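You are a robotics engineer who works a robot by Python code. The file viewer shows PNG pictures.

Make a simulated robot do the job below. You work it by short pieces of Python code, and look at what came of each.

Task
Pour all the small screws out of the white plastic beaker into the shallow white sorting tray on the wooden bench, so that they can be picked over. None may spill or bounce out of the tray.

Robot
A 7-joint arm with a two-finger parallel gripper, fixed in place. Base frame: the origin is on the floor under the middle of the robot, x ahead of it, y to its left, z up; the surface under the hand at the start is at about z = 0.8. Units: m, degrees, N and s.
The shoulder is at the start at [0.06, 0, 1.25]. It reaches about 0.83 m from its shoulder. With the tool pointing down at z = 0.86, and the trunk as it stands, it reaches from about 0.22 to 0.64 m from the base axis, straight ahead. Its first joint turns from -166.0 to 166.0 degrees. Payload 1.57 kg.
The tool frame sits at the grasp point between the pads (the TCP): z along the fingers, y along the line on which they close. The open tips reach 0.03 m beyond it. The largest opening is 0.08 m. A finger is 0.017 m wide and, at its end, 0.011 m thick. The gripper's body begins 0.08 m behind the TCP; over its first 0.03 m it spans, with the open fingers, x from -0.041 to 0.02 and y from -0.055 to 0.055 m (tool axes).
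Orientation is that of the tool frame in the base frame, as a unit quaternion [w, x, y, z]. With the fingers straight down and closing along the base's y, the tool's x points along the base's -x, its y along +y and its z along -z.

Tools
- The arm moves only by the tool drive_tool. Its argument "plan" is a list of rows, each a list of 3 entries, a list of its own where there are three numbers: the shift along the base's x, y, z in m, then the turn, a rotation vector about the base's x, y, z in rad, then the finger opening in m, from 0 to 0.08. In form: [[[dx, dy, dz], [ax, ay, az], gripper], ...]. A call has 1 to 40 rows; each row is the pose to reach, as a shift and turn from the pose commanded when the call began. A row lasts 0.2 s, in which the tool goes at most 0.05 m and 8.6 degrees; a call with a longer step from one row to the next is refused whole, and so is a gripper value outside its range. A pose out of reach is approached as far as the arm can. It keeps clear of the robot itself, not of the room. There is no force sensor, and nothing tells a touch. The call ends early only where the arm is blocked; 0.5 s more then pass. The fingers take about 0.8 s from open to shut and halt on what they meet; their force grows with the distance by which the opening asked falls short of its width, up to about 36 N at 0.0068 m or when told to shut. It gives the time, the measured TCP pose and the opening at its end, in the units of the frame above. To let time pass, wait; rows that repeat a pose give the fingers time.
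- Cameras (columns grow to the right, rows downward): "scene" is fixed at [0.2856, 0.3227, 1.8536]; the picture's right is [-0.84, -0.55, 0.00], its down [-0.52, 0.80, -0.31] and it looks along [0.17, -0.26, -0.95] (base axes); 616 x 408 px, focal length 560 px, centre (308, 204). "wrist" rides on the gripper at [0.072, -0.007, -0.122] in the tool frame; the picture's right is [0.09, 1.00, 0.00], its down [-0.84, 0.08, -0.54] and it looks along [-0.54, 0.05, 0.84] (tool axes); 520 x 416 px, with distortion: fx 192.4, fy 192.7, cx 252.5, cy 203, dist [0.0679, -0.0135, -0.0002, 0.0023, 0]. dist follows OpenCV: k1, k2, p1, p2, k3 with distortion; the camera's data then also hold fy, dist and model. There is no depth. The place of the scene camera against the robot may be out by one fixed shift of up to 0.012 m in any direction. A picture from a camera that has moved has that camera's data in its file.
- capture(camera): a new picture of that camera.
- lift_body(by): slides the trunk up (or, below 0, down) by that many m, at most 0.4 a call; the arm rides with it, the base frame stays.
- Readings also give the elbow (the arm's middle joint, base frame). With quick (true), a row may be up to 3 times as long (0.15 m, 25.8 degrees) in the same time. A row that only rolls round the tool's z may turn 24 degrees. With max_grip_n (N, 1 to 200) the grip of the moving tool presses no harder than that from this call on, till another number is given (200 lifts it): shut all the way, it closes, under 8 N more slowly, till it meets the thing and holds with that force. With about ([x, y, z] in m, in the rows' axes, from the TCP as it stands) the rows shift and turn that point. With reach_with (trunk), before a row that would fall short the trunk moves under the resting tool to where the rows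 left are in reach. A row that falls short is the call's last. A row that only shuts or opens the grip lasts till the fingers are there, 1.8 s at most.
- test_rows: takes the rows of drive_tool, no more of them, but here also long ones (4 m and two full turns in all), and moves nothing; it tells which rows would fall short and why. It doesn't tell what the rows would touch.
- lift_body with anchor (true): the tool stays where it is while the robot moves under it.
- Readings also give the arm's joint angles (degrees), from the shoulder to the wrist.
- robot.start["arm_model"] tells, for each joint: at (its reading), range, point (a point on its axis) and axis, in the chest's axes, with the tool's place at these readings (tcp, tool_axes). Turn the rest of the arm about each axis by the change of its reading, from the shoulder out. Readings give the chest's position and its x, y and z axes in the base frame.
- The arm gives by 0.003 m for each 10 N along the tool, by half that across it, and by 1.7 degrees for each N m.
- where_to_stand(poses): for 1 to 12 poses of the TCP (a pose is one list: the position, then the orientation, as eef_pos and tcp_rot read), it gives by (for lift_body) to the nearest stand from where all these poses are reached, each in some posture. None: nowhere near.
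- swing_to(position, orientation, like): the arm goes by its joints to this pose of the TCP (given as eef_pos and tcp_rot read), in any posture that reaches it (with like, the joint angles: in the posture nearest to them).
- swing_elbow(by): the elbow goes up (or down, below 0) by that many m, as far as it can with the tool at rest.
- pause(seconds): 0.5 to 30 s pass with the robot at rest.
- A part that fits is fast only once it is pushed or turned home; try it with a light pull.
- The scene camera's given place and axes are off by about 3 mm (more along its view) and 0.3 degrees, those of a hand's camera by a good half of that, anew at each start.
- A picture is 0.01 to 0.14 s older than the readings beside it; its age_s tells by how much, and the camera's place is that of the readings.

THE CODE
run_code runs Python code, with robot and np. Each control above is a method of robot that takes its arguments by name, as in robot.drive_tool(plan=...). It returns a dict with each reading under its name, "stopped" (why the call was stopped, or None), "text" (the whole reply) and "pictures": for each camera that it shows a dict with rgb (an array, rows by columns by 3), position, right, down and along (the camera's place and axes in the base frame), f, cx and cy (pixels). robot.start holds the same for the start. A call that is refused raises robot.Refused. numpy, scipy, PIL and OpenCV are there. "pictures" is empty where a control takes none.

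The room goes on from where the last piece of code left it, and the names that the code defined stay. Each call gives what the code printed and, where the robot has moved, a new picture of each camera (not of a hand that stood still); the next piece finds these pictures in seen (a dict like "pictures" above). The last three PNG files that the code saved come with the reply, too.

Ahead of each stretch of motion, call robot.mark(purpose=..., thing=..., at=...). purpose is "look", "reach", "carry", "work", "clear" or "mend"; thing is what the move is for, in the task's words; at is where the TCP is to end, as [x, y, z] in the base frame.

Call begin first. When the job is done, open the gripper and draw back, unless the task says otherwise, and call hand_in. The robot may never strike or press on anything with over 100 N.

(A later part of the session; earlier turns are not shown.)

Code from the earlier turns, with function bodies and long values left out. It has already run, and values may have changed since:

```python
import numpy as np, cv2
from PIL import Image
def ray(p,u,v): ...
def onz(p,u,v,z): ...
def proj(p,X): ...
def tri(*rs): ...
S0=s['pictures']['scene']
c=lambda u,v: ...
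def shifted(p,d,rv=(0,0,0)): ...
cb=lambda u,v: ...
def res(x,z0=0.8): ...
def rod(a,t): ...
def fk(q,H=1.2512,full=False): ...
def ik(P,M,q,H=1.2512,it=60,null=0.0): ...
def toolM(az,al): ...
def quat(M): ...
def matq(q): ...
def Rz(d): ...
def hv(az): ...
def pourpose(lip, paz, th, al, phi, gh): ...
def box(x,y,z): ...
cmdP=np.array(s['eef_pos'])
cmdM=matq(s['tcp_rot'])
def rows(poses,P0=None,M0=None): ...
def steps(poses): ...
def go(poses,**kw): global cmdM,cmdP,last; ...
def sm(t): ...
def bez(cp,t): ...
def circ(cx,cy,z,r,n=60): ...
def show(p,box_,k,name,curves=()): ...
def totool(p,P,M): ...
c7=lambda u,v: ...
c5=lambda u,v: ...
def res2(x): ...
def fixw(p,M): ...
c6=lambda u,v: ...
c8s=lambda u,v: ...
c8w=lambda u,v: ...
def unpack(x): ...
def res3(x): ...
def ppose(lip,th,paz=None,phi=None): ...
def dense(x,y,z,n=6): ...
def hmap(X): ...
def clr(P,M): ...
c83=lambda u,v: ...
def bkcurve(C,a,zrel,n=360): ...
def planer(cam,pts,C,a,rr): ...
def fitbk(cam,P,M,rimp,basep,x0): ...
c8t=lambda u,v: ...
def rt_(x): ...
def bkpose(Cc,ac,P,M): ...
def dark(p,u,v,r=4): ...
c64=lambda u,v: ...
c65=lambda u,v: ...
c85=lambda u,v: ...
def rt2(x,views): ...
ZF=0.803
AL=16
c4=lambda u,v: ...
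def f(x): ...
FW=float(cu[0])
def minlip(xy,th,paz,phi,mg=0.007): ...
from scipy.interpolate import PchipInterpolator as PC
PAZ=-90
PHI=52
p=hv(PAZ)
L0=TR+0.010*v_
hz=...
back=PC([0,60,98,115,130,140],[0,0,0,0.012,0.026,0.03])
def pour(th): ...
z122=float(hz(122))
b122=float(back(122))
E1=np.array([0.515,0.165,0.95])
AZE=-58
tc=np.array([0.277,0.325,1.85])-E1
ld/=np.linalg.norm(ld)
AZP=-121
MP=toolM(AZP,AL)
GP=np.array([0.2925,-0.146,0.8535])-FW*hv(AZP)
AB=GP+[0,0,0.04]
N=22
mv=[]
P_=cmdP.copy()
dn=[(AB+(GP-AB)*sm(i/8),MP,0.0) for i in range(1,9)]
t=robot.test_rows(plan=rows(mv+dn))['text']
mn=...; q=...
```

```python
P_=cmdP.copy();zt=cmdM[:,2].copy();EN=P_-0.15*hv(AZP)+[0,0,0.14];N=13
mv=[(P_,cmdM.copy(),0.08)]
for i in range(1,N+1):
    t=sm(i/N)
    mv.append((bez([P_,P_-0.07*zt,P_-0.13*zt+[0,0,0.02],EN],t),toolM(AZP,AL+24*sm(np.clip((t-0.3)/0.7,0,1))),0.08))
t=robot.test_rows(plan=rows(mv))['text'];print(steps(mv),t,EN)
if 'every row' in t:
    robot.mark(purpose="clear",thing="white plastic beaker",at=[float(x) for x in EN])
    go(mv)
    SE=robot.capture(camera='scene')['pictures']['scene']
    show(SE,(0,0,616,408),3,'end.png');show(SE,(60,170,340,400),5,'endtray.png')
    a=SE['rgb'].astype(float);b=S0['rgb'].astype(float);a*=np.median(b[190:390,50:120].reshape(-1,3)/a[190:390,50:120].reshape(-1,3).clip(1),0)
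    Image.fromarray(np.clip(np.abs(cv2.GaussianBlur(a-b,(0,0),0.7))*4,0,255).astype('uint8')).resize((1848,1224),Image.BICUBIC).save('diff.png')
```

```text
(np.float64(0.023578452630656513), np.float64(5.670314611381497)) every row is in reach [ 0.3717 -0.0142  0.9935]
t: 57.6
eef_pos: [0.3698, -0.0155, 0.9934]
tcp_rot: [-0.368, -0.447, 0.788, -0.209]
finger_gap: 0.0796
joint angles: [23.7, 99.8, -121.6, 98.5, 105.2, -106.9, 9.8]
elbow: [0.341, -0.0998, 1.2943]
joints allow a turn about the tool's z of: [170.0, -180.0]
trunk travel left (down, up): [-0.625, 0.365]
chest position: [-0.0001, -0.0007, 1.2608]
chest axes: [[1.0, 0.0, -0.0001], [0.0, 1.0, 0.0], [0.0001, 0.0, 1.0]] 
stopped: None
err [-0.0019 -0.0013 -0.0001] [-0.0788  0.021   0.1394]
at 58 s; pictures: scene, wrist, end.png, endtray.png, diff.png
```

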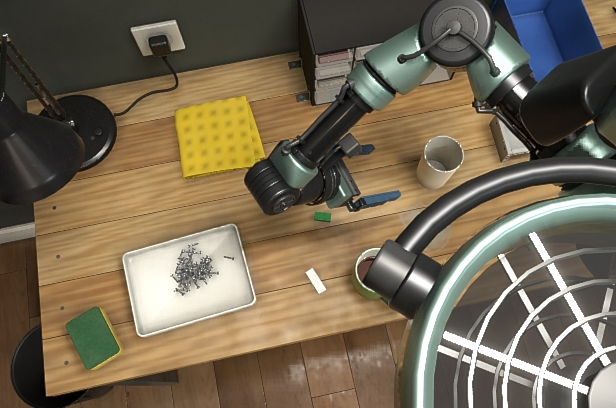

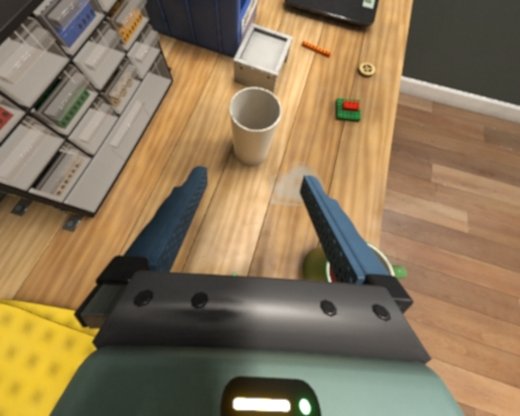

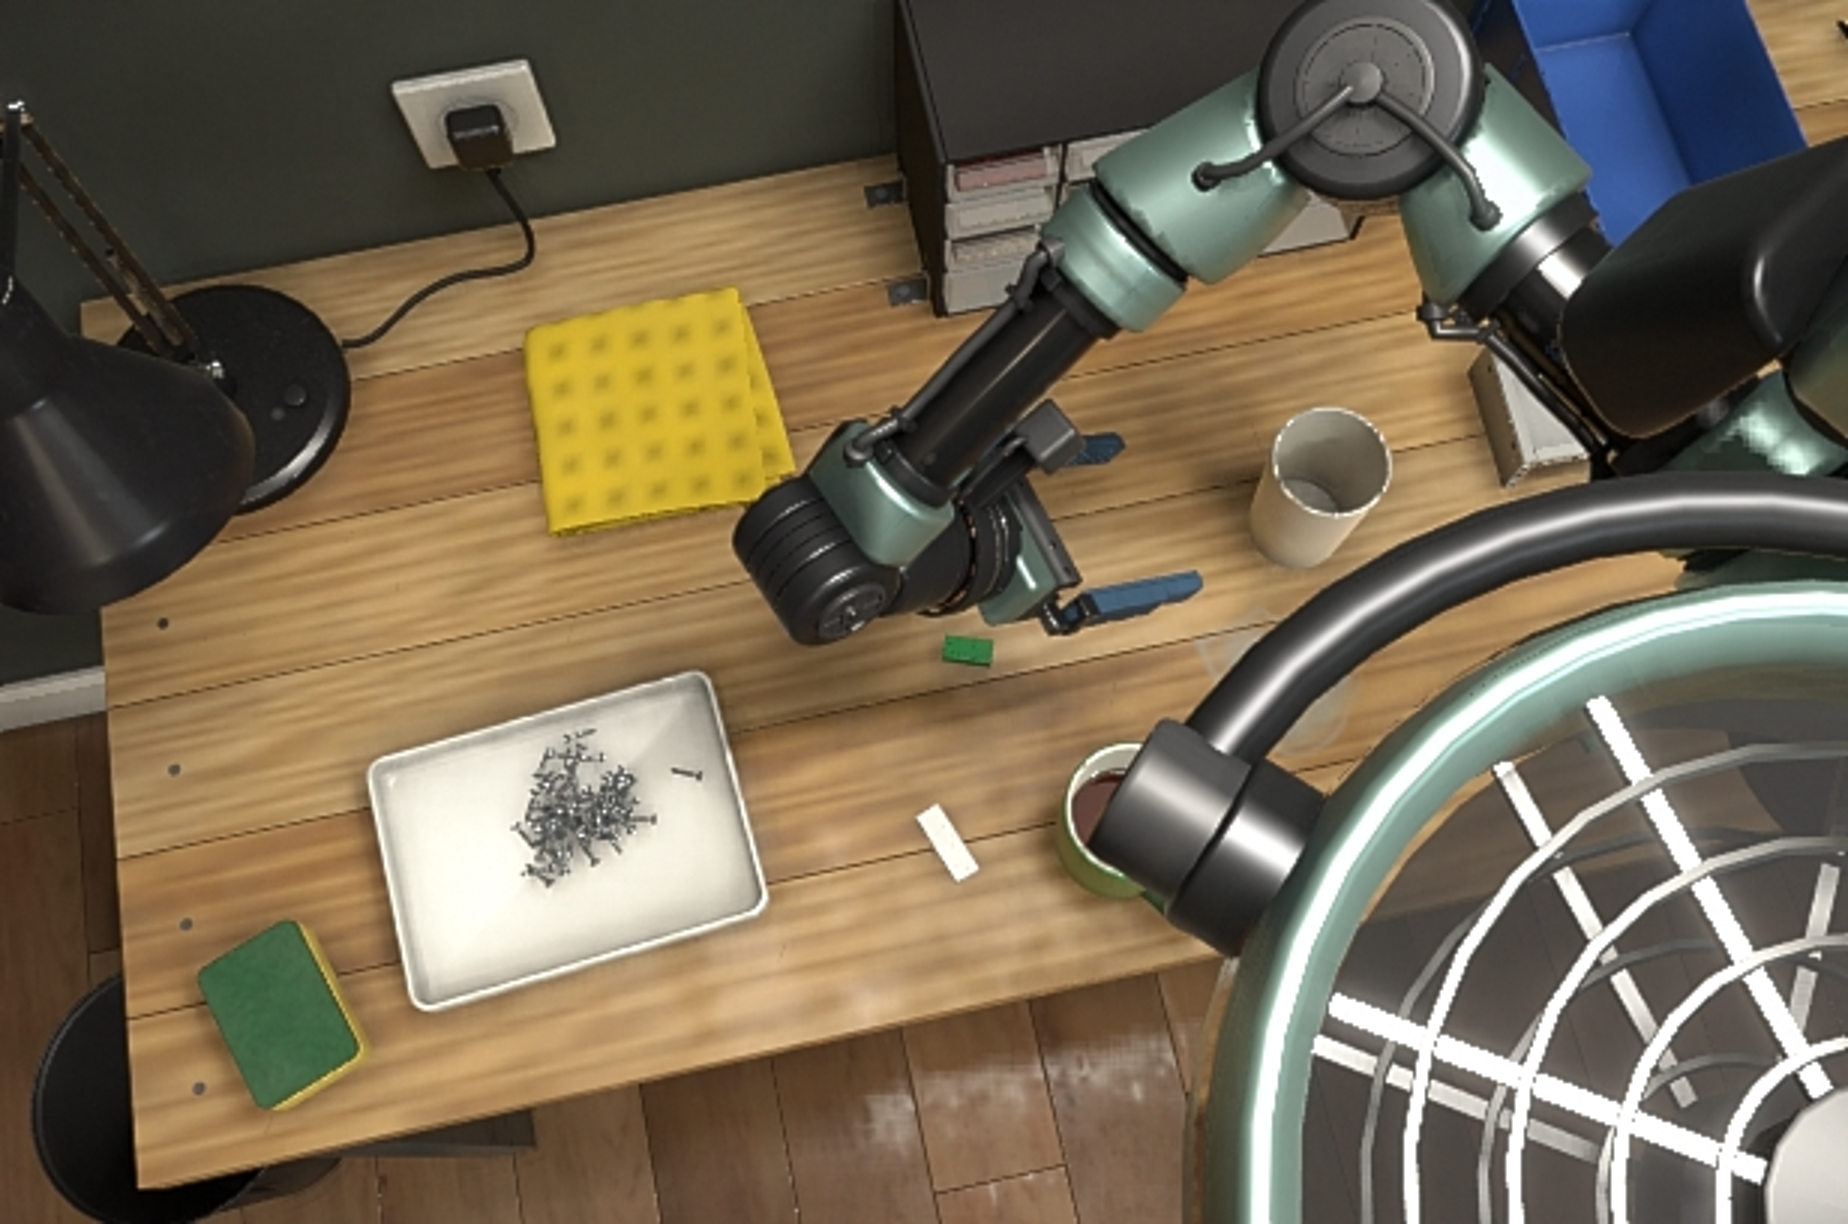

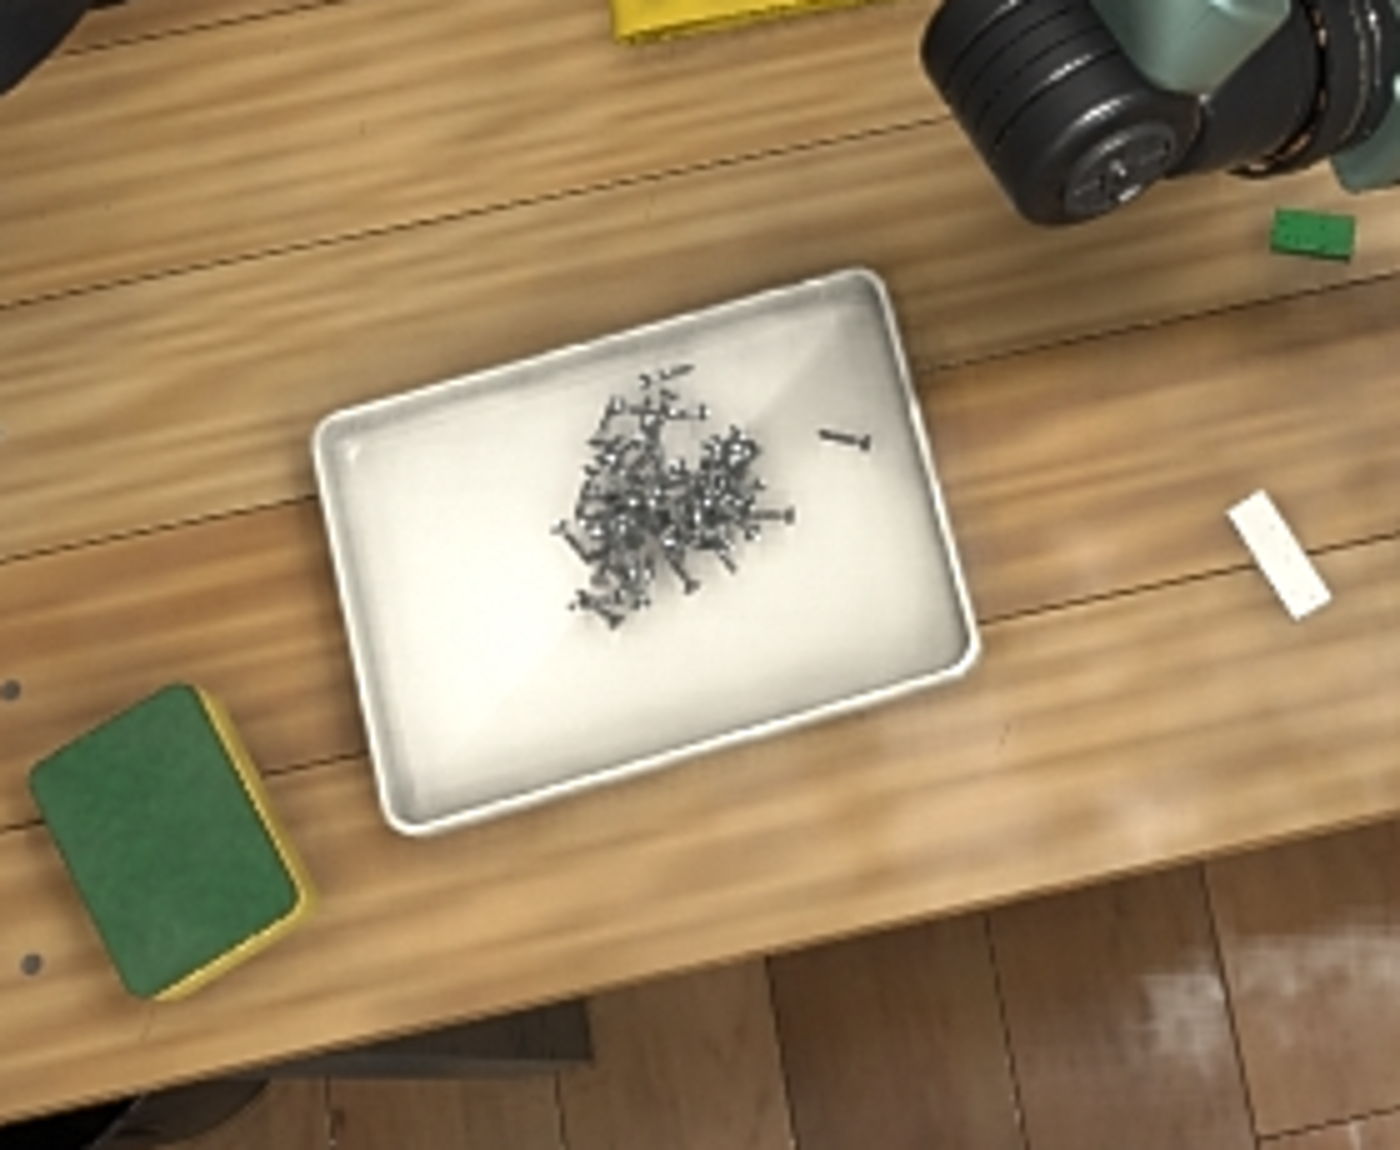

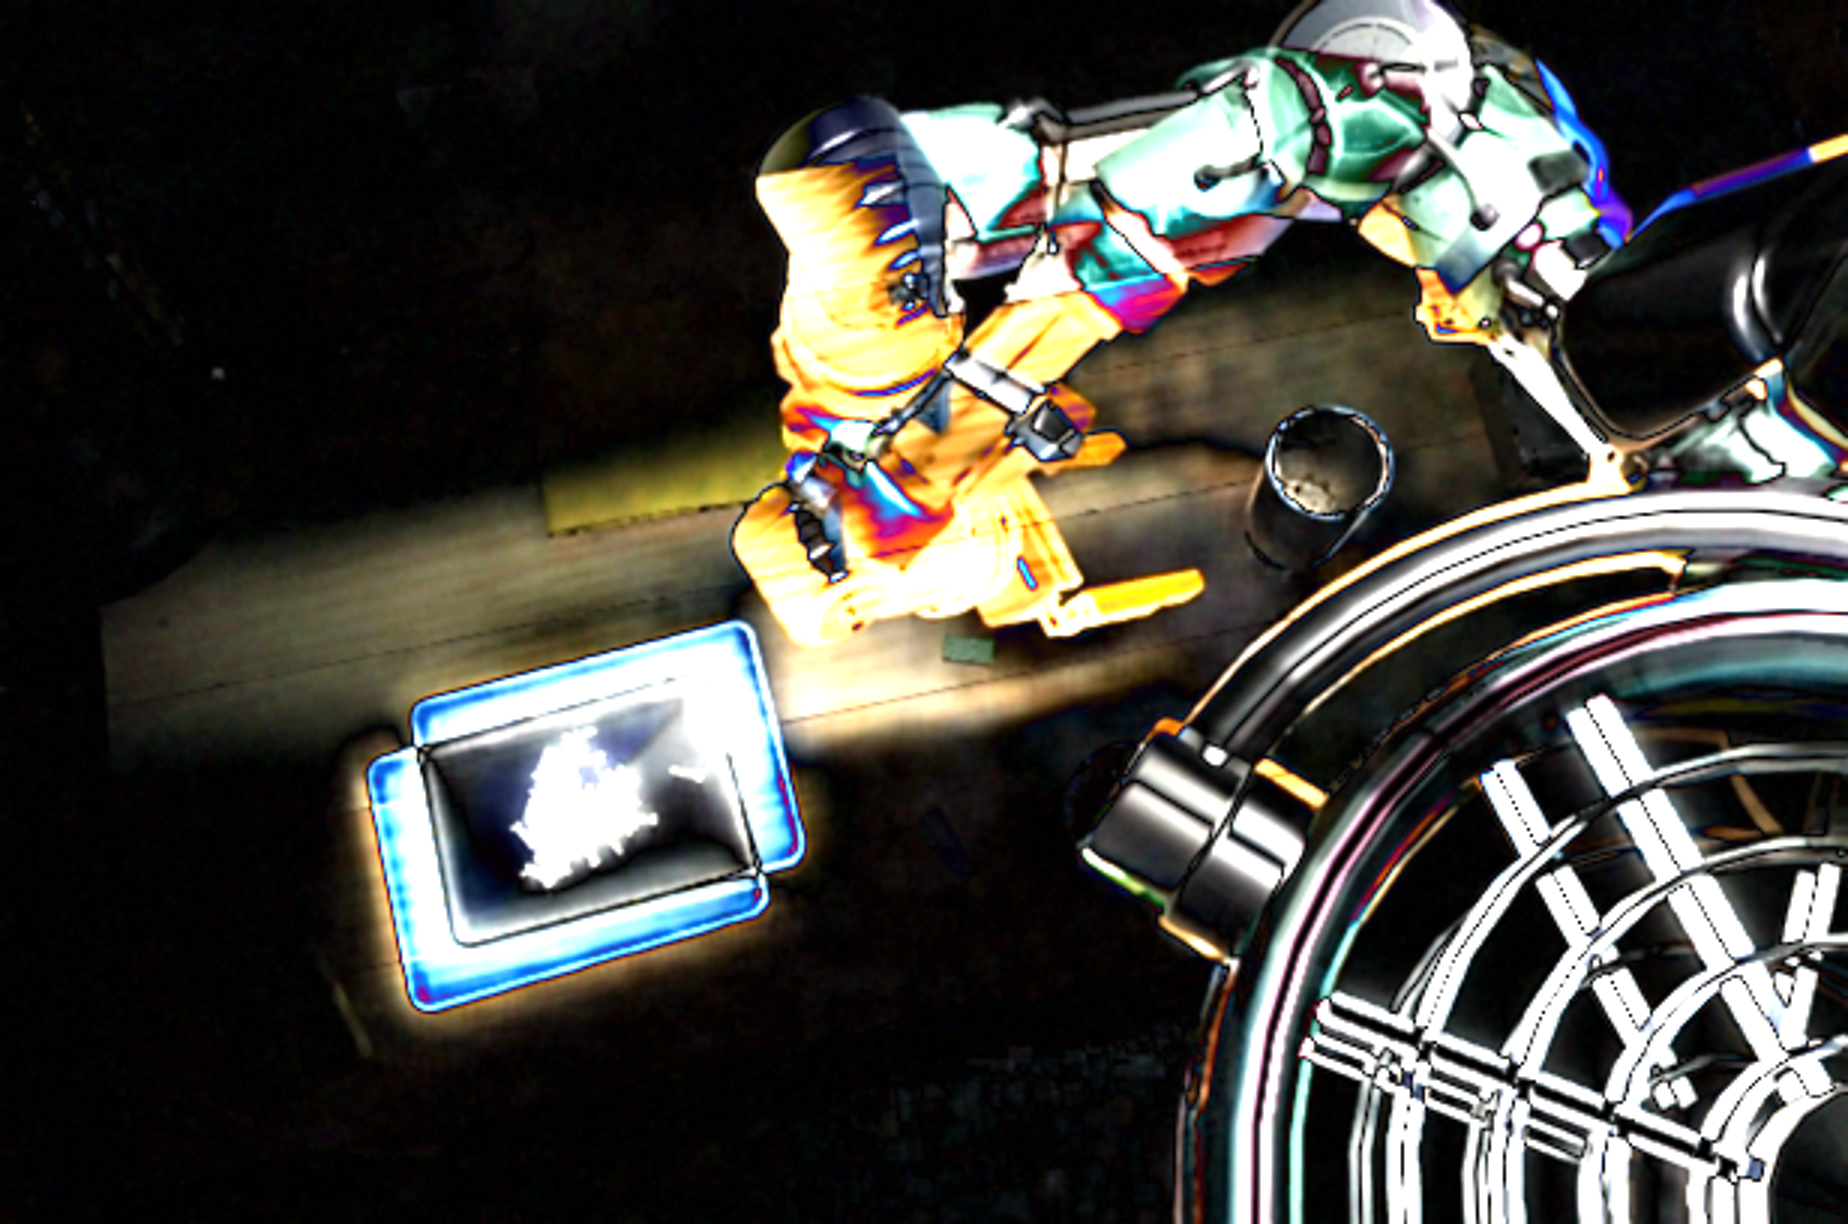

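Request:
hand_in()

```text
Handed in.
```

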